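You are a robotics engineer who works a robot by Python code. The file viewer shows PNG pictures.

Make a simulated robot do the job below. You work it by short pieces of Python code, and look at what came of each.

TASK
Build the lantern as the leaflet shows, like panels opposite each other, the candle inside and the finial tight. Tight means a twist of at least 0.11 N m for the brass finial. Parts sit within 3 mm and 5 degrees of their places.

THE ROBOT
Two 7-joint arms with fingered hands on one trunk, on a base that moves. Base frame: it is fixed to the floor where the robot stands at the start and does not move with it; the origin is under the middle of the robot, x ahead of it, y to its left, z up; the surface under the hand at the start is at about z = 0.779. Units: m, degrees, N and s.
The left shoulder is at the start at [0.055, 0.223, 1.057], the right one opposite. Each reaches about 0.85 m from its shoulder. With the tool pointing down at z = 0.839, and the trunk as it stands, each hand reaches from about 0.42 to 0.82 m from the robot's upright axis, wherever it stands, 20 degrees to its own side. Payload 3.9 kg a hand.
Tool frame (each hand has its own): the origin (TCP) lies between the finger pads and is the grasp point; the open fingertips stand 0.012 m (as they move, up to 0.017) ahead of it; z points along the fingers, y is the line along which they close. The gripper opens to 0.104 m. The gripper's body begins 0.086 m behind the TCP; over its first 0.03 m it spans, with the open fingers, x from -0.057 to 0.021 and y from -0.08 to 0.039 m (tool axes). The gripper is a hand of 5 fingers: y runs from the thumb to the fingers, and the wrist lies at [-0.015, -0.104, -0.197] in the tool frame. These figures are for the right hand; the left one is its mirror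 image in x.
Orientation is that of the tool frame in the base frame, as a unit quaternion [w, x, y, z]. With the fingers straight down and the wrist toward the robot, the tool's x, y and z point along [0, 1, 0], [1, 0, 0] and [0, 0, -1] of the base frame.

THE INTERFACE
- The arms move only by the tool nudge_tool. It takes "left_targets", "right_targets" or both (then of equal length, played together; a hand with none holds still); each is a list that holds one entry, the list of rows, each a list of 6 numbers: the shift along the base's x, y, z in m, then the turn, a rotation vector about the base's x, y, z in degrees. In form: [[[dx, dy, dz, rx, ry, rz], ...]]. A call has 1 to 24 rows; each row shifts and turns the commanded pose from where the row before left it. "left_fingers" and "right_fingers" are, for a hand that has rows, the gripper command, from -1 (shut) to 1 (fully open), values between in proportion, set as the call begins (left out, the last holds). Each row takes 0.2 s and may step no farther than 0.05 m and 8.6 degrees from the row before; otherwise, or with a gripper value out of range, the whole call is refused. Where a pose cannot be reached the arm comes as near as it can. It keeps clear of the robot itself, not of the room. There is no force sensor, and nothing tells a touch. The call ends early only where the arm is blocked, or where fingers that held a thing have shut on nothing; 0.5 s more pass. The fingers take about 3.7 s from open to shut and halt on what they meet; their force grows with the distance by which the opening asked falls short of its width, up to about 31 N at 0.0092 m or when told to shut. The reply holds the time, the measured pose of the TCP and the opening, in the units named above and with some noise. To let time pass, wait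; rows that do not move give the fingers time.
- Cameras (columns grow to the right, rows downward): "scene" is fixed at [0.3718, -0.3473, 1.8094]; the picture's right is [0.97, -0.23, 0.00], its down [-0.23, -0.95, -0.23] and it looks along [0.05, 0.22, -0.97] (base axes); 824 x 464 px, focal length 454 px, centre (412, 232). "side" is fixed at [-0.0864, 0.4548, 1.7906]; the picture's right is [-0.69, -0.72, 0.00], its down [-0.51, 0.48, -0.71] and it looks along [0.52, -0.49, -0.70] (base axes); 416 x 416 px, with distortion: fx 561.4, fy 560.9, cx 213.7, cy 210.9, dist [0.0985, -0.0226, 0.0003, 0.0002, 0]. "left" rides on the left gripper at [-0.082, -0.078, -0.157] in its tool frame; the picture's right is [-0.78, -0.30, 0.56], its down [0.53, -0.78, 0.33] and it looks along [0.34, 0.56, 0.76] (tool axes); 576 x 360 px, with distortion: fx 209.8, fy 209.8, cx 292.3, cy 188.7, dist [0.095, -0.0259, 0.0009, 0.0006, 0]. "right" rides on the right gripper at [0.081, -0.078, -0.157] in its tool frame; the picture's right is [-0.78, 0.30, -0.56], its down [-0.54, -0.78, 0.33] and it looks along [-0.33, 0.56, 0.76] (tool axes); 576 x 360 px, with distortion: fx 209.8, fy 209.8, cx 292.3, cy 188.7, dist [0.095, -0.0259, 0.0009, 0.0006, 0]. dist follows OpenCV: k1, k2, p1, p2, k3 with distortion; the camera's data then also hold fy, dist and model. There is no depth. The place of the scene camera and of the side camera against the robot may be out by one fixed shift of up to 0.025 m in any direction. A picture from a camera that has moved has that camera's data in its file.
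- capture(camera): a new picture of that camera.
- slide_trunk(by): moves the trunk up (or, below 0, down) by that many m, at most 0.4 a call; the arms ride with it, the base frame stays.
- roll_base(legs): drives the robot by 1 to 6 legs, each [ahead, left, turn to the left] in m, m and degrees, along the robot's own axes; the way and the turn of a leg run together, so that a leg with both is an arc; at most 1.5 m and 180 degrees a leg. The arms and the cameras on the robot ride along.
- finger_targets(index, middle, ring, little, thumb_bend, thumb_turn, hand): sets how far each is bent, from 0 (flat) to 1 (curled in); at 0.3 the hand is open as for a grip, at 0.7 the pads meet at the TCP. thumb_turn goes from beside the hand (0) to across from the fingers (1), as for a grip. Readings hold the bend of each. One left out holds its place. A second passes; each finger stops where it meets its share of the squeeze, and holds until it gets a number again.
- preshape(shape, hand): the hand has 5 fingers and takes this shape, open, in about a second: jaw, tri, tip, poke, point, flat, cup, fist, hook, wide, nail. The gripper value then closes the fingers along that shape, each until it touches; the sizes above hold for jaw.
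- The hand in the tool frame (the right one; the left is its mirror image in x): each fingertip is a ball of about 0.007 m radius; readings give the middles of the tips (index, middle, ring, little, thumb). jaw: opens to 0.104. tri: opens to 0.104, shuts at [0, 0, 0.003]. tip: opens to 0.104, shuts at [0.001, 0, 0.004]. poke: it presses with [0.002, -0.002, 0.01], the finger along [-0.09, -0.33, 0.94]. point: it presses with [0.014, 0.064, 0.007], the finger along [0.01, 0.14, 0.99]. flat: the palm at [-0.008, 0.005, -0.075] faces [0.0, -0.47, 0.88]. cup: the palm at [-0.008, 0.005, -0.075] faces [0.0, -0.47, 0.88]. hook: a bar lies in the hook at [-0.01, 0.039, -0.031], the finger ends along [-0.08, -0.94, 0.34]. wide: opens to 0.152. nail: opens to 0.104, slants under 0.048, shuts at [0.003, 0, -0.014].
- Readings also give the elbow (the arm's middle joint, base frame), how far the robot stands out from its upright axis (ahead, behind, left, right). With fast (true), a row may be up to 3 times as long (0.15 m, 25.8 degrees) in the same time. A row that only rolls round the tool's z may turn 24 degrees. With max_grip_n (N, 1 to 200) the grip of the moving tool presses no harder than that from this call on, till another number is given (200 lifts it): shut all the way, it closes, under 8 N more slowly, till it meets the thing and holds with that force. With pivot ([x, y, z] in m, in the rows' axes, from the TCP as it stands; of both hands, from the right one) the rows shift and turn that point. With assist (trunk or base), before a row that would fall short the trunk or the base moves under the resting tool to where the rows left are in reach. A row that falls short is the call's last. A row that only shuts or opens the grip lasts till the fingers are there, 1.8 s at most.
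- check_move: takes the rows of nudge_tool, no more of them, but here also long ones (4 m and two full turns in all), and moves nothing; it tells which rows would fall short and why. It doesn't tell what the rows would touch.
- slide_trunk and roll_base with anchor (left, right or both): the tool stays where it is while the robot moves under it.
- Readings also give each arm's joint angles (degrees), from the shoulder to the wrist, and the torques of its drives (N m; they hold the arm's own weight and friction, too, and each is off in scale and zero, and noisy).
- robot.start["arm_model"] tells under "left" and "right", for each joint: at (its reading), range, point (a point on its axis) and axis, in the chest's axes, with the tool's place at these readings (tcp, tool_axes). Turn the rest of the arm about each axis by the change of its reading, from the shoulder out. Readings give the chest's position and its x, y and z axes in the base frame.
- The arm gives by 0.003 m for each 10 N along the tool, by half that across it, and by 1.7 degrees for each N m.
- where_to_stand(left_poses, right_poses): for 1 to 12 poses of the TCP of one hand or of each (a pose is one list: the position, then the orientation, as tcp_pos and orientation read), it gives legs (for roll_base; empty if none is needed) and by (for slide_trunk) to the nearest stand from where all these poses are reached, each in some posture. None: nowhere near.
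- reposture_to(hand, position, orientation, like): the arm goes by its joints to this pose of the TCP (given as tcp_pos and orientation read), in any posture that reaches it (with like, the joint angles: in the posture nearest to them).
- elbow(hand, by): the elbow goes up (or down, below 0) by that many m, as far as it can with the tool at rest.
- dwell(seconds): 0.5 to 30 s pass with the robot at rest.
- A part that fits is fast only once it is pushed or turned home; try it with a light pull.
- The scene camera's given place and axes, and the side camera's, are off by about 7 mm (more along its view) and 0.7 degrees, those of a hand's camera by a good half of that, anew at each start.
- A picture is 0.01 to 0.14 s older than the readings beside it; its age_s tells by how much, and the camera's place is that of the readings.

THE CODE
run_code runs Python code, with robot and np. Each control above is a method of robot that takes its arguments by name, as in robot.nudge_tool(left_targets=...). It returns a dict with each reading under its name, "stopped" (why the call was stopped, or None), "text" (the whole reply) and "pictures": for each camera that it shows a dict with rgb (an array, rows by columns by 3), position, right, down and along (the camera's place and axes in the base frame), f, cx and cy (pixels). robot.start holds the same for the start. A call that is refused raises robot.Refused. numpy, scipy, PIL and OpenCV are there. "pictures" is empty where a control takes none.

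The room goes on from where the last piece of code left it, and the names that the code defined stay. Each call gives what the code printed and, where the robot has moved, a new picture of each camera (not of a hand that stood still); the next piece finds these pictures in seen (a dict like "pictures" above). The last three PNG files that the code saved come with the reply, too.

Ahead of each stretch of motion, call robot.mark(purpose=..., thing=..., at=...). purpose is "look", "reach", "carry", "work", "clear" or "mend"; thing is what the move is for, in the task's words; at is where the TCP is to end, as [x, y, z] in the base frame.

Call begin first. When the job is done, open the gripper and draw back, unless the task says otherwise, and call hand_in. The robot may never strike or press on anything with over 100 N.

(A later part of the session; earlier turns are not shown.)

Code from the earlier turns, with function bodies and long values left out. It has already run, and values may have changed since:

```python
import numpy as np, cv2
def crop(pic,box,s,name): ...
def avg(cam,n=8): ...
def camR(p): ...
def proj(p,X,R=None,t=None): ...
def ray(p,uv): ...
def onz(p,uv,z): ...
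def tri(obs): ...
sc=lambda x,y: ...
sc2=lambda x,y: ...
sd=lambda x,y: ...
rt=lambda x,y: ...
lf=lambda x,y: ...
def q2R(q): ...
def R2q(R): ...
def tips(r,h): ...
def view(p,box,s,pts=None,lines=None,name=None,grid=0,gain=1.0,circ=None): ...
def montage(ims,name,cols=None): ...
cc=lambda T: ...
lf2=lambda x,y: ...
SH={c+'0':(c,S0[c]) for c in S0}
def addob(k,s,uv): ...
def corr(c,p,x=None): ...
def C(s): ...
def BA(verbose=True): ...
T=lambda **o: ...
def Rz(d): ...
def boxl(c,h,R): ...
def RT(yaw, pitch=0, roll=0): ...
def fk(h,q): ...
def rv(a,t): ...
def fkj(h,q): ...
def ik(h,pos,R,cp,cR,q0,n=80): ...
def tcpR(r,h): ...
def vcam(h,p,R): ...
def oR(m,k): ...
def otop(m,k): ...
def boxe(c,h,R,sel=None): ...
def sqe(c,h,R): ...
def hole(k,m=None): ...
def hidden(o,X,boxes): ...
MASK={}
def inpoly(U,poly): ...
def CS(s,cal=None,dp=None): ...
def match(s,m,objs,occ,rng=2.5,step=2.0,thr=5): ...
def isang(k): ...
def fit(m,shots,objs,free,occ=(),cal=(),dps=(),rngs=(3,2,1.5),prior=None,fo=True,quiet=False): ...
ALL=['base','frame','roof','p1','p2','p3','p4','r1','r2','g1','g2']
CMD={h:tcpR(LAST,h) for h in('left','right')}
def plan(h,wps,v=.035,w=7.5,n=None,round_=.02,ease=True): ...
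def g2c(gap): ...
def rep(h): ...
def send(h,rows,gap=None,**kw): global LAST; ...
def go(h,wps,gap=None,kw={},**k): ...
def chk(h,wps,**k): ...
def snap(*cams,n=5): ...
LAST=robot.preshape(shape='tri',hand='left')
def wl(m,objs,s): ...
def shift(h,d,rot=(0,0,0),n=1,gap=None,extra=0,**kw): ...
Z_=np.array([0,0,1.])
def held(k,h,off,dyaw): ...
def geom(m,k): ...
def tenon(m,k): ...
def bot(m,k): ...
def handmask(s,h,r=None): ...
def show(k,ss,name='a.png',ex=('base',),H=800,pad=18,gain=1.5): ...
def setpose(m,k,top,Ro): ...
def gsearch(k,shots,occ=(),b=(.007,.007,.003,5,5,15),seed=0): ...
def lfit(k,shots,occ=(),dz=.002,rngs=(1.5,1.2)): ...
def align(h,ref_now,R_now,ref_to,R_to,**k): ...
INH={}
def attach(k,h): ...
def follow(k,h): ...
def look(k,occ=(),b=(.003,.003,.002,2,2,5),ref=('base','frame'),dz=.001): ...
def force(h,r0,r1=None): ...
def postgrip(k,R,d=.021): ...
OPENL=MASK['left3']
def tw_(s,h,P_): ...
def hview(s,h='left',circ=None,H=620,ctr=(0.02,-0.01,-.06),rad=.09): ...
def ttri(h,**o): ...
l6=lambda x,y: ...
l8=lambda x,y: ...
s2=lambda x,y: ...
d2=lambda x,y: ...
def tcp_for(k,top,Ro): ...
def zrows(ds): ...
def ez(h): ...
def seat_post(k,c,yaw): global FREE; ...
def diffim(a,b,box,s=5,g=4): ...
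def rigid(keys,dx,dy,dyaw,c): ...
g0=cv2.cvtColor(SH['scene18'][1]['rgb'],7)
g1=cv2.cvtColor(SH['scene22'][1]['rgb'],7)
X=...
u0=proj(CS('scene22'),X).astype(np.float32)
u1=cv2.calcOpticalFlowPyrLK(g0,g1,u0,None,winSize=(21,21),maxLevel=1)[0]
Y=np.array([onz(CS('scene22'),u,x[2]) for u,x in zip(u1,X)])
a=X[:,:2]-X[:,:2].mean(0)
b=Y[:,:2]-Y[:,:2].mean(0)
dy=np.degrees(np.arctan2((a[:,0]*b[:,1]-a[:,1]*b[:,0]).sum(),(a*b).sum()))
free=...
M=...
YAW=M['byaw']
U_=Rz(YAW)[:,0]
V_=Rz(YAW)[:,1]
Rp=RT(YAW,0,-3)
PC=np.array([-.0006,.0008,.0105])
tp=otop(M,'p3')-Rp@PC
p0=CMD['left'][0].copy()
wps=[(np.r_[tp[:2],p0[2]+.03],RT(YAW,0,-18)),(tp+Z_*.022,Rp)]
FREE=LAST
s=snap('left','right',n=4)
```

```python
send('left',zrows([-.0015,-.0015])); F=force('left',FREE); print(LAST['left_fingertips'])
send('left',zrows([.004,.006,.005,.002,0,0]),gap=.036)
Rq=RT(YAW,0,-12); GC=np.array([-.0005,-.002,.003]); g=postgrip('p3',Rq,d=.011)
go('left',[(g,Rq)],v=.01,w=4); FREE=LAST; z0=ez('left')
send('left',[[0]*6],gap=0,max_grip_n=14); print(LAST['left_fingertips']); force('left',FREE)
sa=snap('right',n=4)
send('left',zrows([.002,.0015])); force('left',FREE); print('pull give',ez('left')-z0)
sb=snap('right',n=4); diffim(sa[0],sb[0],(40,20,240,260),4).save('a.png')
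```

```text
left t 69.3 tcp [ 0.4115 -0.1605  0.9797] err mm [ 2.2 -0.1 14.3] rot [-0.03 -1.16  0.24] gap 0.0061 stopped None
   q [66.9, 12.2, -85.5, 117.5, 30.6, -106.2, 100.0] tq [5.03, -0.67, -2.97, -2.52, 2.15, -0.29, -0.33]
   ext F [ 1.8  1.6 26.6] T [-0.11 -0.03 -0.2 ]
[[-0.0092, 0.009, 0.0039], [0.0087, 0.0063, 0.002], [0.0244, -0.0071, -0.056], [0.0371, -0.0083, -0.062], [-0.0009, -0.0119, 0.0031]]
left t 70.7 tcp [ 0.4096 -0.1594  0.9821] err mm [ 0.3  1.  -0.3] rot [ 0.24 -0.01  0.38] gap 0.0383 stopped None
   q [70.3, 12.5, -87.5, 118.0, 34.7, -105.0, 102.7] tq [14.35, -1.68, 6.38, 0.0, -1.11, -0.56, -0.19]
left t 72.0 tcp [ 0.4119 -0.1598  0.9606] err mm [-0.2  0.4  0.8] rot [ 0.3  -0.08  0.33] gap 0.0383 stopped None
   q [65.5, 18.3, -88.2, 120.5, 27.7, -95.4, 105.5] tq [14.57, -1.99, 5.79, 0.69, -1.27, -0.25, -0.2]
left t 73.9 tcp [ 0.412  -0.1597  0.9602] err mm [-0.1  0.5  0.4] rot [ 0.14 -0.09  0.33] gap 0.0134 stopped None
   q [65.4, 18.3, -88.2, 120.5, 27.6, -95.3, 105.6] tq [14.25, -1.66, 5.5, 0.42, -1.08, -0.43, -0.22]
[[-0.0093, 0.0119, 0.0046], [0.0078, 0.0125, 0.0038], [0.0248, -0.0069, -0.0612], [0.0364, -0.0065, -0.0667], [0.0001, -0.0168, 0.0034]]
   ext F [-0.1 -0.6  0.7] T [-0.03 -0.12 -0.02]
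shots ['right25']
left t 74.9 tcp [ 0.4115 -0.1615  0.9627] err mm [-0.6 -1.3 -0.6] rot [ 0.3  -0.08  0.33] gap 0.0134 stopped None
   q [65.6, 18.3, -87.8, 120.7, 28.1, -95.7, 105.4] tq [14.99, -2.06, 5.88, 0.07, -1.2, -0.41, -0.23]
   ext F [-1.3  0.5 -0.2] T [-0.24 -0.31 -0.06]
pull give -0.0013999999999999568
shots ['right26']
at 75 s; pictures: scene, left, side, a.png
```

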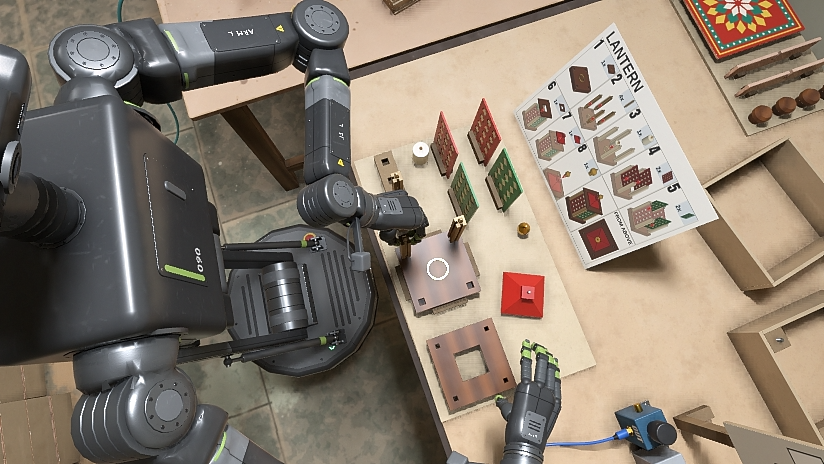

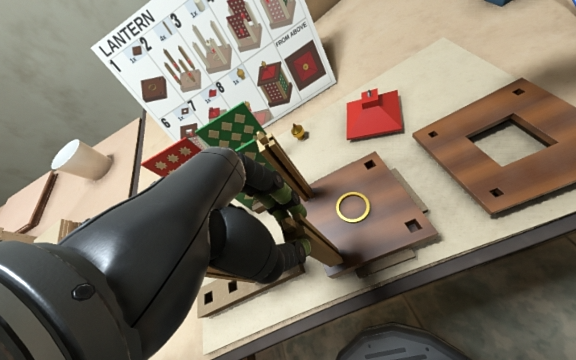

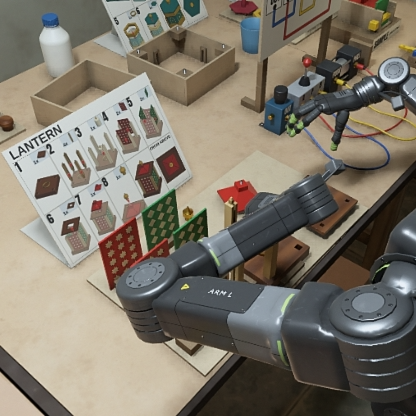

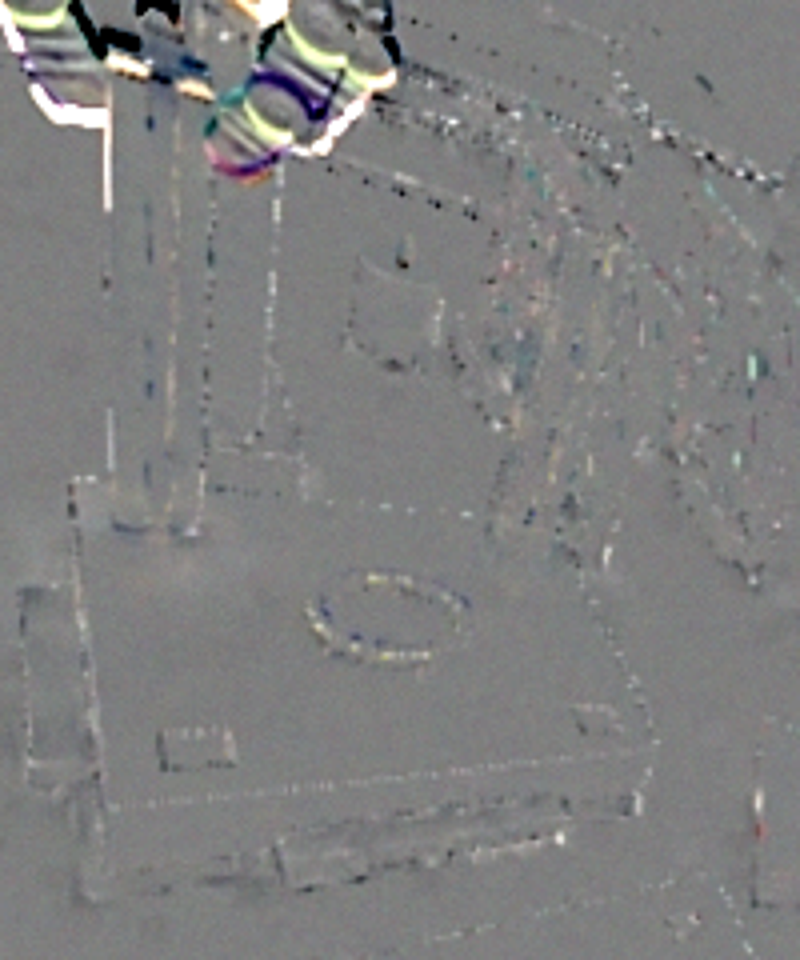

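```python
_geom2=geom
def geom(m,k):
    B,E=_geom2(m,k)
    if k=='base' and (m.get('ba',0) or m.get('bb',0)):
        R=rv((1,0,0),np.radians(m['ba']))@rv((0,1,0),np.radians(m['bb'])); c=np.array([m['bx'],m['by'],m['bz']])
        E=[(c+R@(a-c),c+R@(b-c),n) for a,b,n in E]
    return B,E
Mo=dict(M); Mo.update(bx=.4731,by=-.2208,byaw=6.1,fx=.4956,fy=-.4289,fyaw=6.08,rx=.6456,ry=-.3138,ryaw=-18.88,ba=1e-4,bb=1e-4,
 g2x=.6591,g2y=-.0704,g2yaw=5.91,r1x=.5522,r1y=.0386,r1yaw=6.03,p1x=.4288,p1y=-.089,p1yaw=6,g1x=.5647,g1y=-.0804,g1yaw=5.97,p4x=.5223,p4y=-.1594)
for s_ in['right9','right10','right11','right12','right14','right15','left9','left10','left11']:
    fit(Mo,[s_],['frame','roof','g2']+(['p1'] if s_ not in('right14','right15') else []),[],occ=['p4','base'],dps=[s_],quiet=True,rngs=(1.5,1.2))
    m=fit(Mo,[s_],['base'],['bz','ba','bb'],occ=['p4'],quiet=True,rngs=(1.5,1.2))
    print(s_,round(m['bz']*1000,2),round(m['ba'],2),round(m['bb'],2))
montage([diffim('left10','left11',(250,90,500,330),3.5),diffim('right10','right11',(130,60,250,260),4.2,g=6)],'a.png')
```

```text
right9 819.38 0.16 -0.04
right10 819.27 0.12 -0.02
right11 819.55 0.16 -0.21
right12 819.28 0.09 0.07
right14 819.08 0.06 -0.13
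right15 819.03 0.05 -0.19
left9 818.71 0.09 -0.09
left10 818.87 0.11 0.07
left11 819.09 0.12 -0.04
at 75 s; pictures: a.png
```

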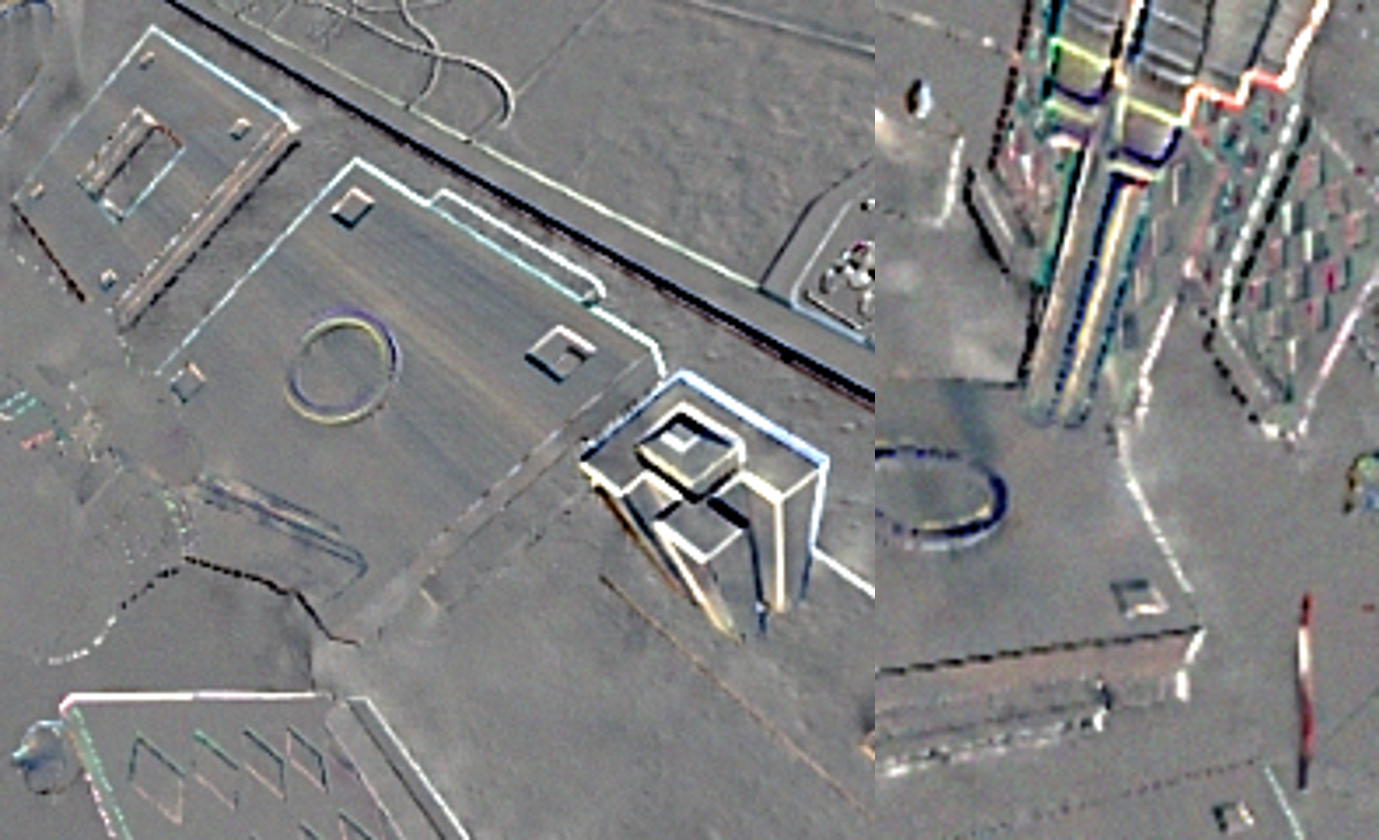

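```python
robot.mark(purpose='work',thing='post',at=[0.412,-0.16,0.96])
setpose(M,'p3',otop(M,'p3')+Z_*.002,Rz(YAW)); attach('p3','left'); M['p3bot']=1
send('left',zrows([.003,.007,.010,.009,.005,.002])); print(LAST['left_fingertips'])
s=look('p3',occ=['p4','p1'],b=(.005,.005,.002,4,4,20)); print('bottom-hole',bot(M,'p3')-hole('mp'))
view(CS(s[1]),(55,110,115,170),14,gain=1.7,name='b.png')
```

```text
left t 76.4 tcp [ 0.4109 -0.1594  0.9996] err mm [-1.2  0.8  0.3] rot [ 0.3  -0.08  0.33] gap 0.0134 stopped None
   q [69.2, 17.8, -84.3, 122.7, 33.3, -99.1, 105.0] tq [15.24, -2.23, 6.06, -0.22, -1.34, -0.3, -0.22]
[[-0.0093, 0.0119, 0.0046], [0.0078, 0.0125, 0.0038], [0.0246, -0.0049, -0.065], [0.0373, -0.0055, -0.0718], [0.0001, -0.0168, 0.0034]]
shots ['left27', 'right27']
{'left27': (482, 0.13), 'right27': (367, 0.15)}

left27 [-0.1572  0.1363  0.1401] [-0.0368 -0.0919 -0.1093]
right27 [0.6265 0.1681 0.1036] [-0.0539  0.122  -0.0688]
gs [ 0.2 -2.8  1.4 -0.   0.1 -2.1] -1677 -1414
{'left27': (98, 0.07), 'right27': (92, 0.14)}
p3x 409.8±0.4; p3y -161.8±0.3; p3yaw 3.77±0.89; p3a -0.21±0.21; p3b 0.14±0.19; p3dz 45.0±0.5
bottom-hole [-0.0004  0.      0.0202]
at 76 s; pictures: scene, left, side, a.png, b.png
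```

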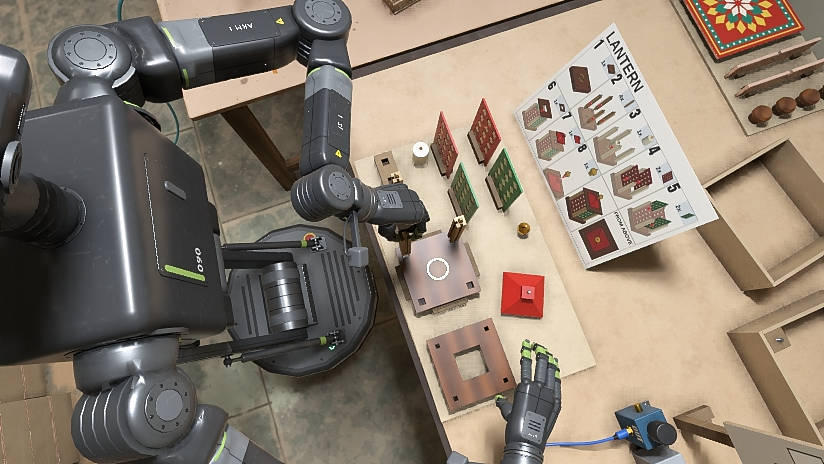

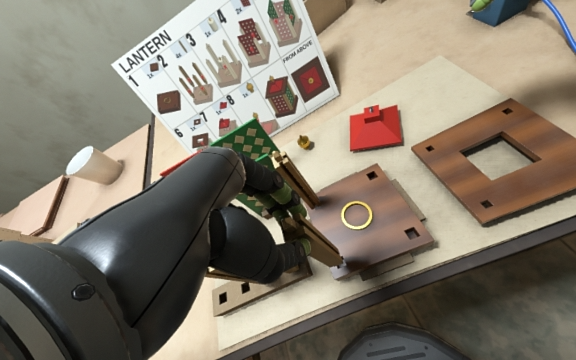

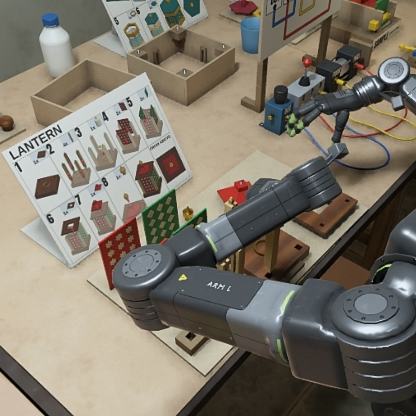

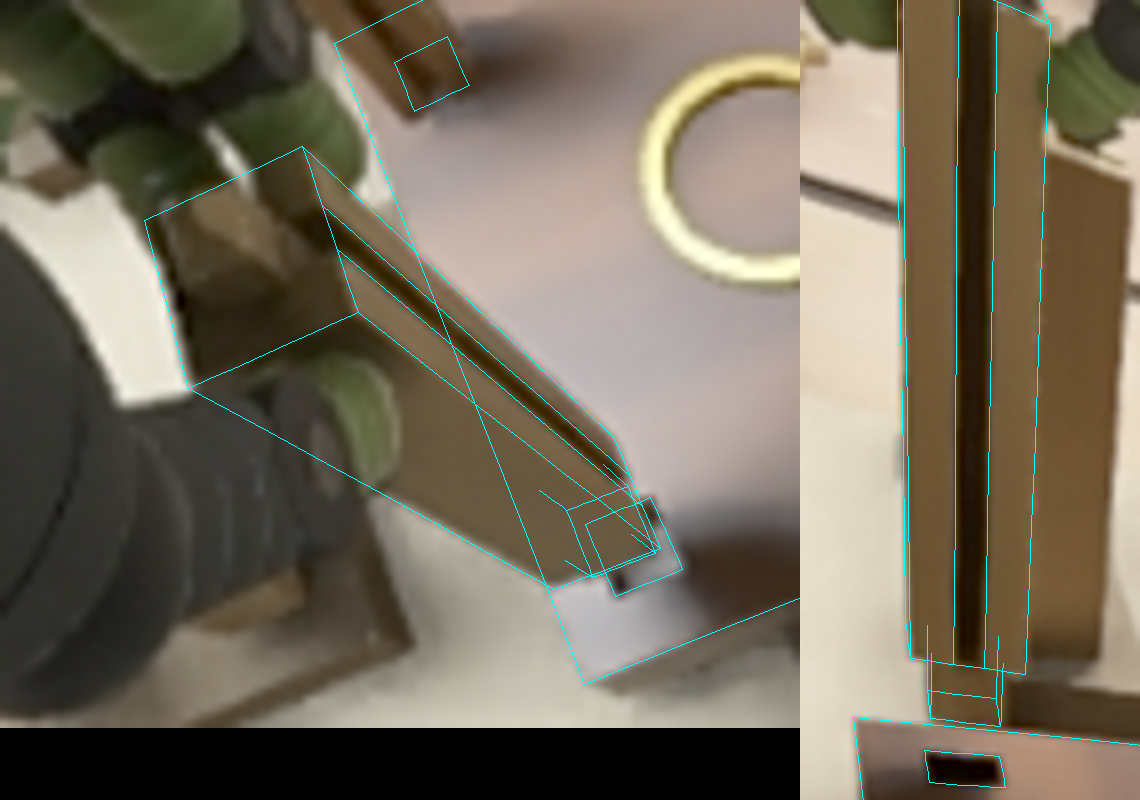

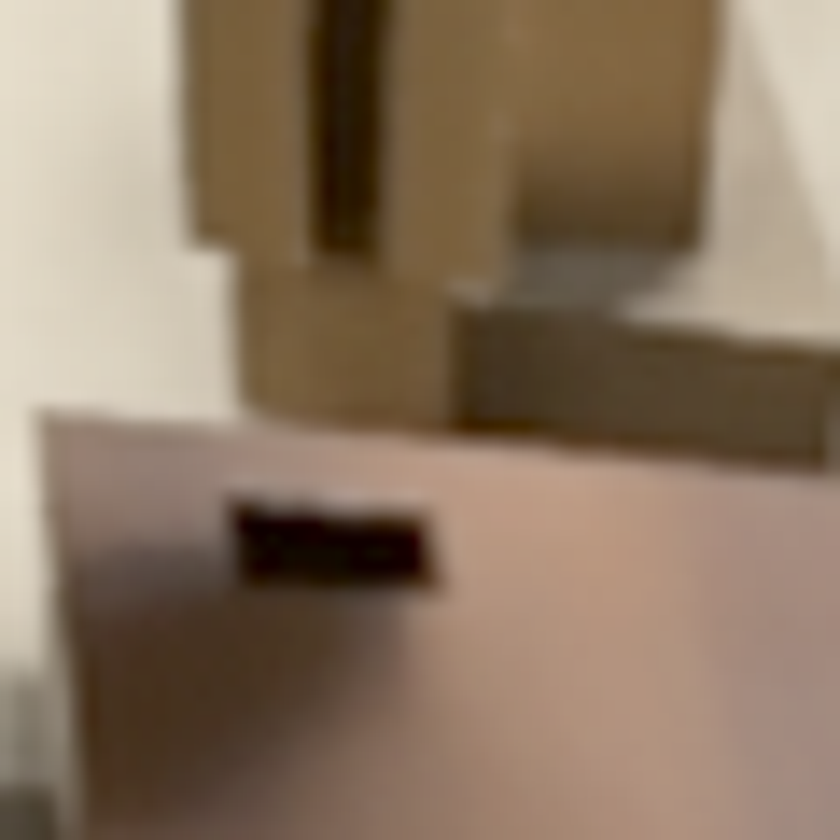

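```python
F0=LAST; z0=ez('left')
send('left',[[0,0,-.004,0,0,.4],[0,0,-.008,0,0,.4]]+zrows([-.007,-.005,-.004])); F=force('left',F0)
assert ez('left')-z0<.002 and F[2]<4
FREE=LAST; z0=ez('left')
send('left',zrows([-.004,-.004,-.004,-.003,-.002,0])); force('left',FREE); give=ez('left')-z0; print('give',give)
s=look('p3',occ=['p4','p1'],b=(.003,.003,.004,2,2,5),dz=.003); print('bottom-hole',bot(M,'p3')-hole('mp'))
```

```text
left t 77.8 tcp [ 0.412  -0.1603  0.9699] err mm [-0.1 -0.1 -1.4] rot [0.3  0.01 0.34] gap 0.0133 stopped None
   q [66.3, 17.8, -87.0, 121.0, 29.1, -97.2, 105.8] tq [14.81, -1.94, 6.12, 0.4, -1.35, -0.34, -0.15]
   ext F [ 1.7 -1.4 -0.6] T [0.26 0.24 0.01]
left t 79.3 tcp [ 0.4127 -0.1597  0.9594] err mm [0.6 0.5 5.1] rot [ 0.07 -0.42  0.3 ] gap 0.0135 stopped None
   q [64.9, 18.0, -88.0, 120.3, 27.0, -95.9, 106.0] tq [11.64, -1.48, 2.76, -0.55, -0.27, -0.49, -0.34]
   ext F [1.  0.6 9.2] T [-0.06  0.18 -0.01]
give 0.006500000000000061
shots ['left28', 'right28']
{'left28': (488, 0.11), 'right28': (551, 0.12)}

left28 [-0.6634  0.7579  0.0933] [-0.0923 -0.1324 -0.0933]
right28 [-0.3147 -0.2717  0.545 ] [-0.0504 -0.0089 -0.0679]
gs [-2.  -1.3  3.8  0.8  0.2 -1.3] -1792 -836
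{'left28': (93, 0.09), 'right28': (174, 0.13)}
p3x 409.7±0.1; p3y -163.1±0.3; p3yaw 4.71±0.31; p3a 0.26±0.18; p3b 0.05±0.09; p3dz 5.6±0.8
bottom-hole [-0.0004  0.0001 -0.0192]
at 79 s; pictures: scene, left, side, a.png
```

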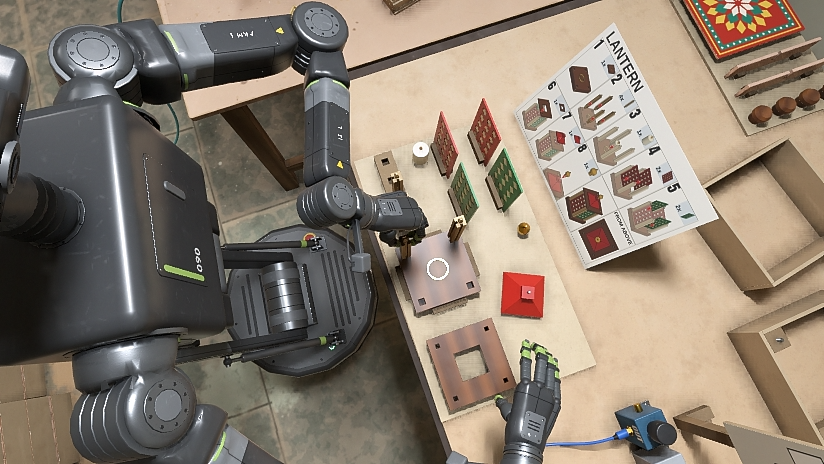

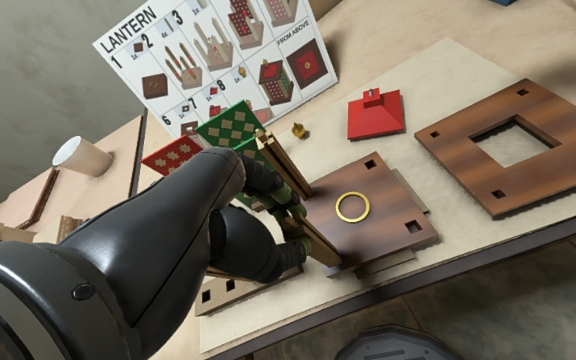

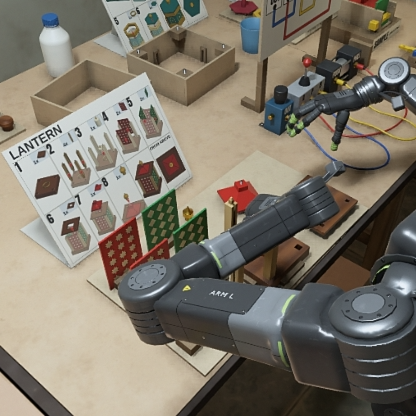

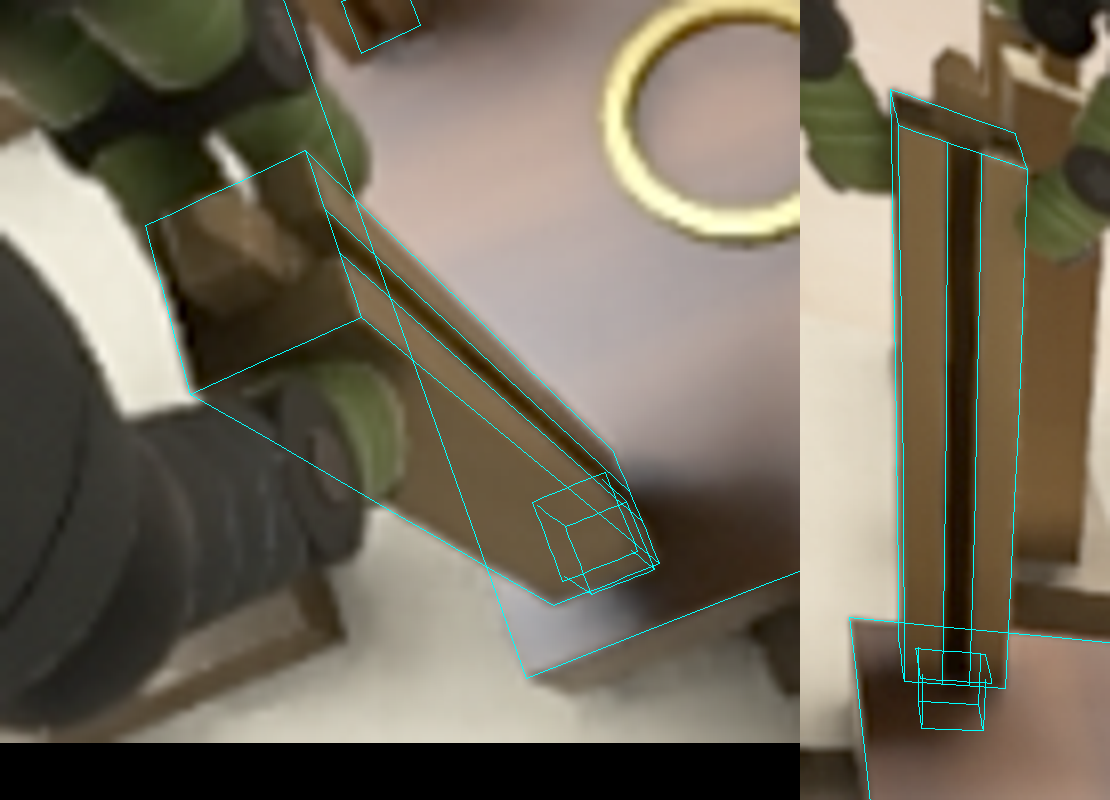

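```python
def pulltest(sa,sb,k):
    out=[]
    for s_ in(sa,sb):
        handmask(s_,'left'); m=dict(M); m.update(ba=1e-4,bb=1e-4)
        fit(m,[s_],['frame','roof','g2'],[],occ=[k,'base'],dps=[s_],quiet=True,rngs=(1.5,1.2))
        b=fit(m,[s_],['base'],['bz','ba','bb'],occ=['p1','p2','p3','p4'],quiet=True,rngs=(1.5,1.2)); out.append(np.array([b['bz']*1000,b['ba'],b['bb']]))
    d=out[1]-out[0]; r=(otop(M,k)-[M['bx'],M['by'],0])*1000
    print('base dz,da,db',d.round(2),'at post',round(d[0]+np.radians(d[1])*r[1]-np.radians(d[2])*r[0],2))
    diffim(sa,sb,(40,0,240,260),4).save('a.png')
send('left',zrows([-.001,-.001])); force('left',FREE); sa=snap('right',n=4); zs=tcpR(LAST,'left')[0][2]
up=zs+.0025-CMD['left'][0][2]
send('left',zrows(up*np.array([.3,.3,.2,.1,.1]))); force('left',FREE); print('rise',tcpR(LAST,'left')[0][2]-zs)
sb=snap('right',n=4); pulltest(sa[0],sb[0],'p3')
```

```text
left t 80.0 tcp [ 0.4125 -0.1597  0.959 ] err mm [0.4 0.5 6.7] rot [-0.01 -0.5   0.31] gap 0.0132 stopped None
   q [65.7, 18.1, -88.8, 120.4, 27.3, -95.6, 106.8] tq [11.24, -0.77, 2.04, -0.94, 0.07, -0.5, -0.29]
   ext F [ 0.5  0.  11.3] T [ 0.1  -0.    0.02]
shots ['right29']
left t 81.3 tcp [ 0.4116 -0.1596  0.9618] err mm [-0.5  0.6  0.3] rot [ 0.22 -0.08  0.34] gap 0.013 stopped None
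   q [65.9, 17.9, -88.4, 120.5, 28.1, -96.1, 106.5] tq [15.11, -2.48, 6.25, 0.01, -1.19, -0.41, -0.18]
   ext F [-0.8  1.  -0.5] T [-0.29 -0.33 -0.09]
rise 0.0028000000000000247
shots ['right30']
base dz,da,db [-0.37 -0.11 -0.05] at post -0.52
at 81 s; pictures: scene, side, a.png
```

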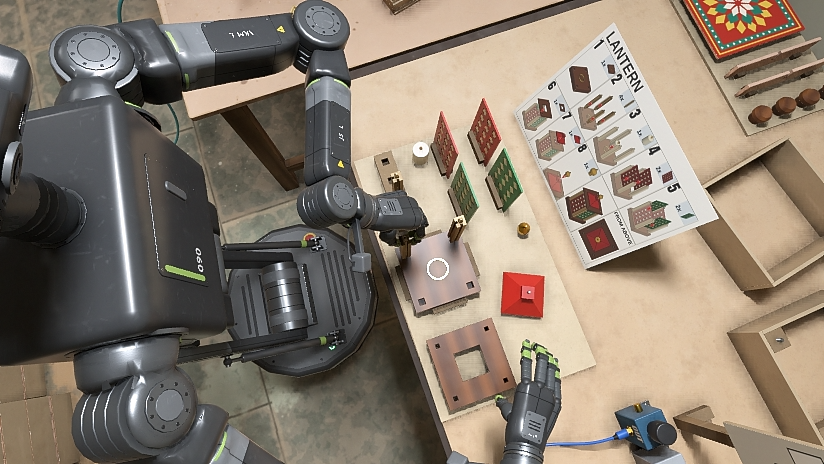

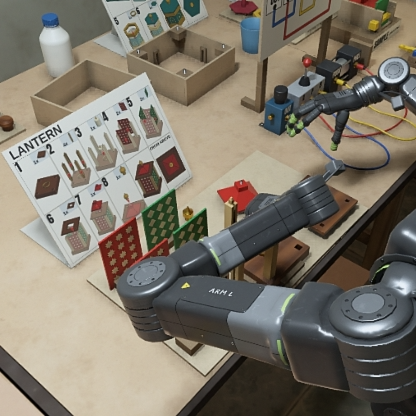

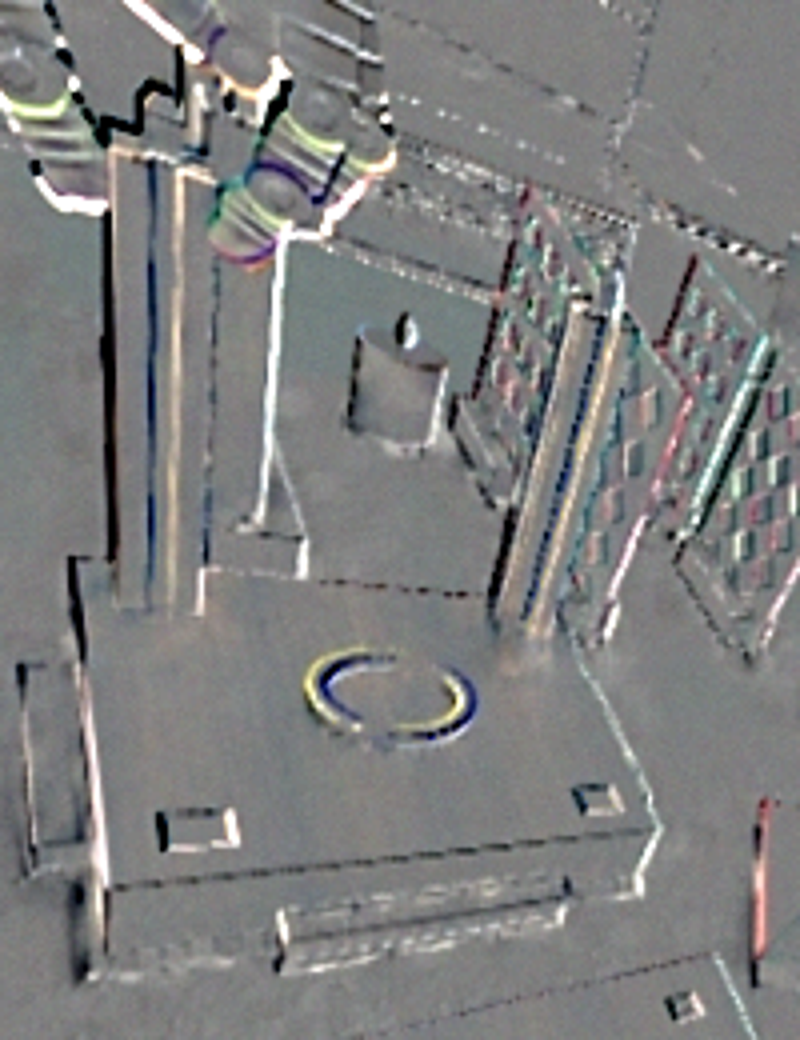

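```python
send('left',zrows([-.003,-.003,-.002])); force('left',FREE)
robot.mark(purpose='clear',thing='post',at=list(tcpR(LAST,'left')[0]+Z_*.05))
send('left',zrows([.003,.003,0,0]),gap=.044)
setpose(M,'p3',hole('mp')+Z_*M['plen'],Rz(YAW)); M['p3bot']=0
Rq=RT(YAW,0,-9); g=postgrip('p2',Rq,d=.012); p0=CMD['left'][0].copy()
setpose(M,'p2',otop(M,'p2'),Rz(YAW)); INH['p2']=(Rq.T@(otop(M,'p2')-g),Rq.T@Rz(YAW))
tgt,Rt=tcp_for('p2',hole('pm')+Z_*(M['plen']+M['tl']+.012),Rz(YAW-90))
wps=[(p0+Z_*.055,None),(g+Z_*.058,Rq),(g,Rq)]
chk('left',wps+[(g+Z_*.06,Rq),(tgt+Z_*.02,Rt),(tgt-Z_*.04,Rt)])
robot.mark(purpose='reach',thing='post',at=list(g))
go('left',wps,v=.025,round_=.018)
s=snap('left'); MASK[s[0]]=OPENL
view(CS(s[0]),(240,130,440,320),5,lines=wl(M,['p1','p2','p3'],s[0]),circ=cc(tips(LAST,'left')[[0,1,4]]),name='a.png',gain=1.5)
```

```text
left t 82.3 tcp [ 0.4124 -0.1605  0.9584] err mm [ 0.3 -0.3  4.9] rot [ 0.08 -0.43  0.22] gap 0.0131 stopped None
   q [65.6, 18.1, -88.6, 120.3, 27.3, -95.6, 106.5] tq [11.56, -0.54, 3.05, -0.98, -0.25, -0.47, -0.35]
   ext F [-0.7 -0.   9.4] T [ 0.06 -0.12  0.13]
left t 83.6 tcp [ 0.4121 -0.161   0.9587] err mm [ 0.  -0.8 -0.8] rot [ 0.22 -0.08  0.34] gap 0.0422 stopped None
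   q [65.6, 17.9, -88.4, 120.3, 27.8, -96.0, 106.4] tq [14.76, -1.77, 6.07, 0.25, -1.28, -0.36, -0.17]
24 every row is in reach
left fingertips at the last pose, as now bent (base frame): [[0.524, -0.296, 0.948], [0.541, -0.294, 0.945], [0.564, -0.257, 1.005], [0.577, -0.255, 1.009], [0.528, -0.236, 0.947]]
left t 86.4 tcp [ 0.4263 -0.0314  0.9544] err mm [-0.2  1.1  0.3] rot [-0.01  0.02  0.47] gap 0.0436 stopped None
   q [63.9, 41.7, -85.7, 129.6, 29.1, -85.9, 96.0] tq [13.49, 0.38, 5.64, 0.66, -1.3, -0.27, -0.16]
shots ['left31']
at 86 s; pictures: scene, left, side, a.png
```

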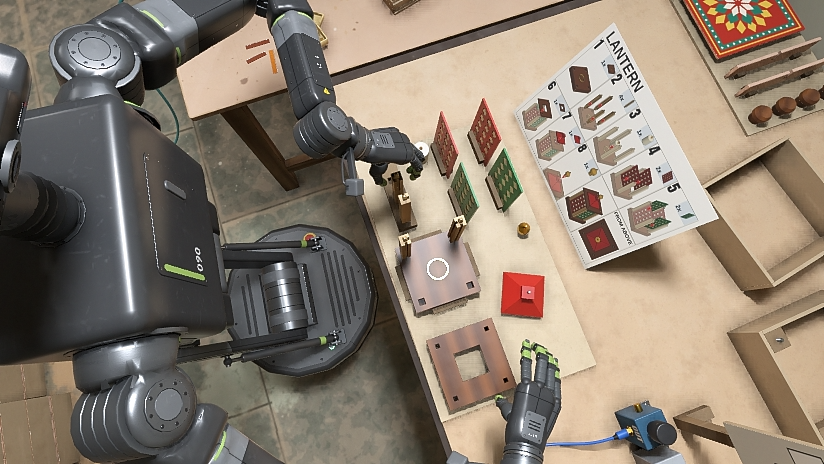

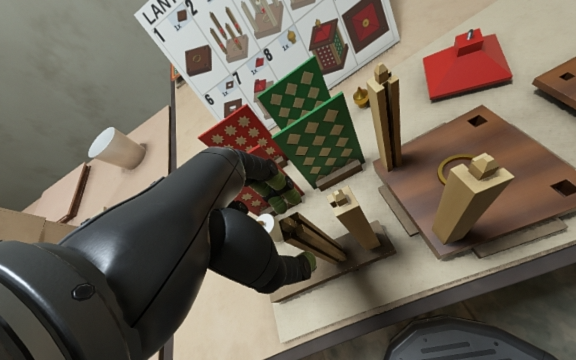

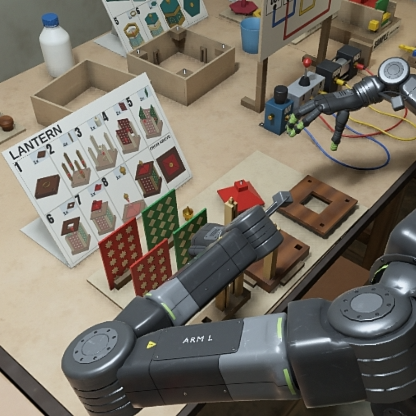

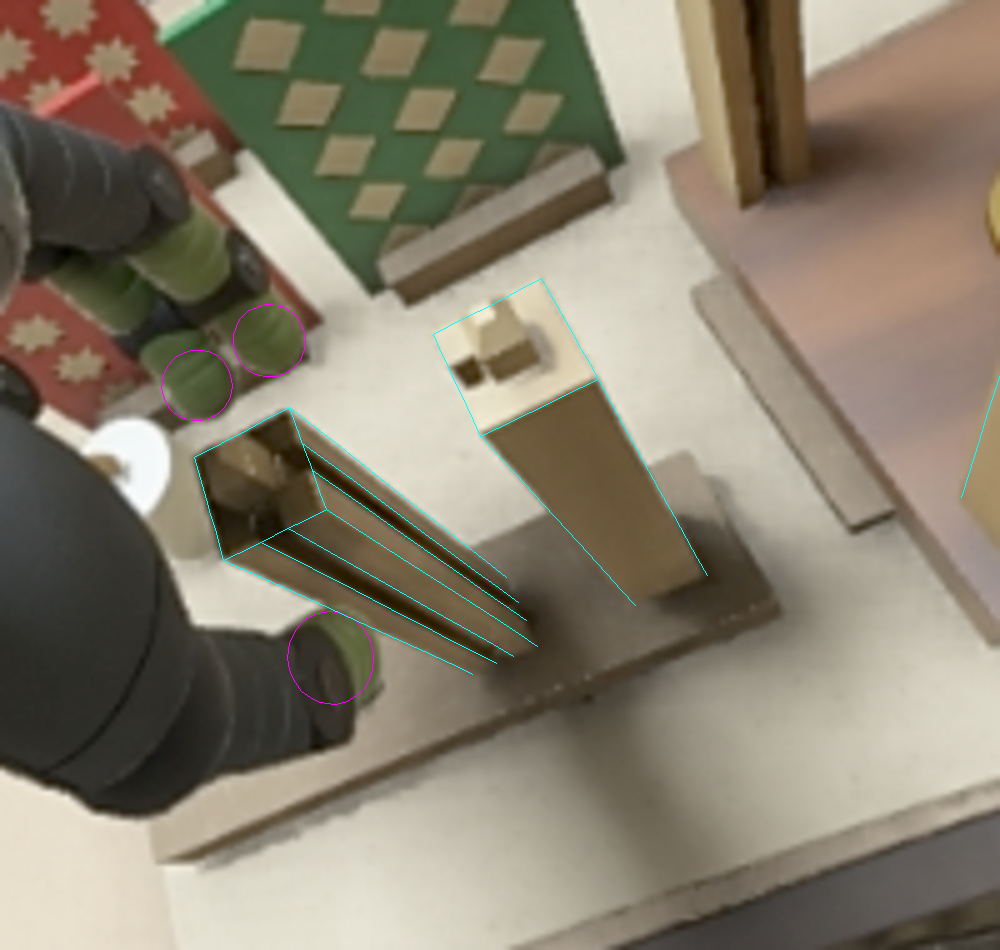

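```python
shift('left',[0,-.001,0],gap=0,extra=5,max_grip_n=13); print(LAST['left_fingertips'])
p0=CMD['left'][0].copy(); mid=(hole('mp')+hole('pp'))/2; zc=p0[2]+.062
robot.mark(purpose='carry',thing='post',at=list(tgt-Z_*.032))
wps=[(p0+Z_*.05,Rq),(np.r_[(p0+U_*.045-V_*.015)[:2],zc],RT(YAW-12,0,-9)),(np.r_[mid[:2],zc]+V_*.02,RT(YAW-42,0,-9)),(np.r_[mid[:2],zc]-V_*.035+U_*.005,RT(YAW-60,0,-9)),(np.r_[tgt[:2],zc],Rt),(tgt,Rt)]
go('left',wps,v=.025,round_=.018)
print(LAST['left_fingertips']); M['p2bot']=1
s=look('p2',occ=['p4','p3'],b=(.006,.006,.002,4,4,20)); print('bottom-hole',bot(M,'p2')-hole('pm'))
```

```text
left t 89.4 tcp [ 0.4254 -0.0325  0.9542] err mm [-1.1  1.   0.1] rot [-0.01  0.02  0.47] gap 0.0146 stopped None
   q [63.9, 41.6, -85.6, 129.6, 29.0, -86.0, 96.0] tq [13.52, 0.27, 5.86, 0.45, -1.28, -0.26, -0.16]
[[-0.0101, 0.0129, 0.0036], [0.0086, 0.0139, 0.0029], [0.025, -0.0076, -0.0646], [0.0358, -0.0069, -0.0697], [0.0, -0.0158, 0.0021]]
left t 93.7 tcp [ 0.5315 -0.2668  0.9912] err mm [-0.5 -0.8  0.3] rot [-0.05  0.07  0.31] gap 0.0146 stopped None
   q [75.3, -1.8, -75.4, 53.1, 97.1, -66.0, -34.7] tq [20.28, -2.17, 5.52, 0.43, 0.04, 0.17, -0.15]
[[-0.0101, 0.0129, 0.0036], [0.0086, 0.0139, 0.0029], [0.0243, -0.0043, -0.0665], [0.0366, -0.0058, -0.0711], [0.0, -0.0158, 0.0021]]
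shots ['left32', 'right32']
{'left32': (402, 0.11), 'right32': (522, 0.13)}

left32 [ 0.4093 -0.8828  0.6846] [ 0.1524  0.0435 -0.1818]
right32 [0.3781 0.0336 0.3003] [-0.0093  0.0759 -0.0523]
gs [  0.    0.3   2.    0.4  -0.2 -11.8] -1810 -1355
{'left32': (104, 0.39), 'right32': (134, 0.17)}
p2x 529.9±0.2; p2y -264.7±0.4; p2yaw -96.66±0.60; p2a 0.39±0.14; p2b 0.34±0.26; p2dz 38.6±0.9
bottom-hole [0.0003 0.0003 0.0138]
at 94 s; pictures: scene, left, side, a.png
```

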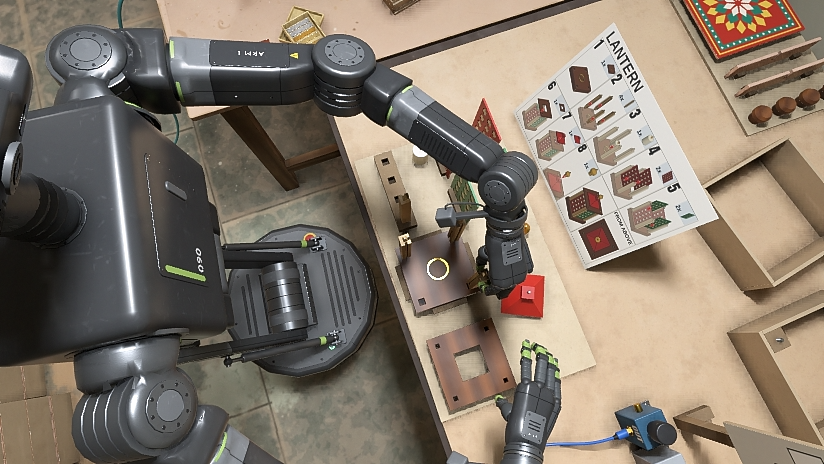

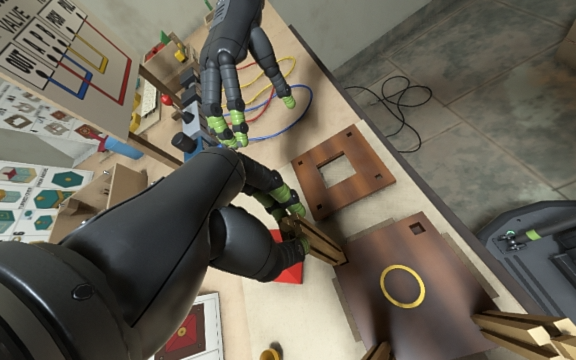

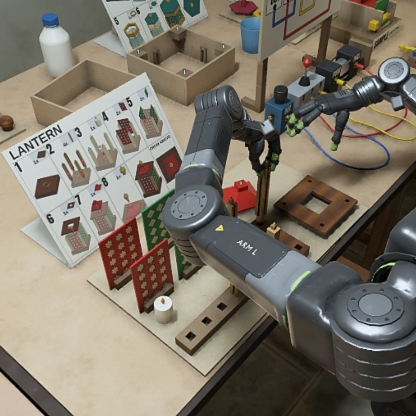

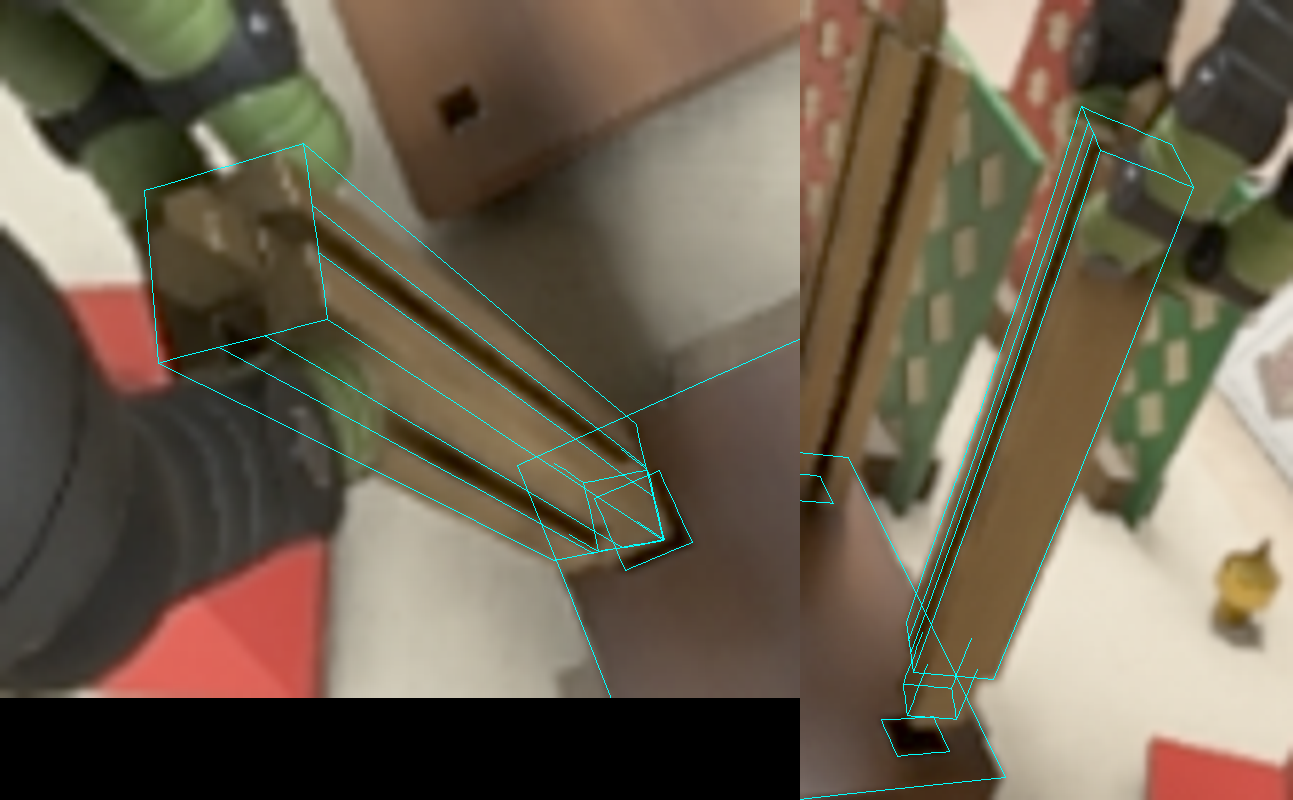

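```python
INH['p2']=(Rq.T@(Z_*.012)+GC,Rq.T@Rz(YAW)); follow('p2','left')
s=['left32','right32']
gsearch('p2',s,['p4','p3'],b=(.005,.005,.0015,3,3,4),seed=1); lfit('p2',s,['p4','p3'],.001); attach('p2','left')
print('bottom-hole',bot(M,'p2')-hole('pm')); show('p2',s)
view(CS('left32'),(270,200,365,285),10,gain=1.7,name='b.png')
```

```text
gs [ 1.   0.6 -1.3  0.2 -0.2 -1.2] -1818 -1349
{'left32': (130, 0.12), 'right32': (176, 0.12)}
p2x 531.5±0.2; p2y -264.5±0.3; p2yaw -86.27±0.67; p2a 0.12±0.11; p2b 0.20±0.18; p2dz 36.0±0.7
bottom-hole [0.0009 0.0003 0.0112]
at 94 s; pictures: a.png, b.png
```

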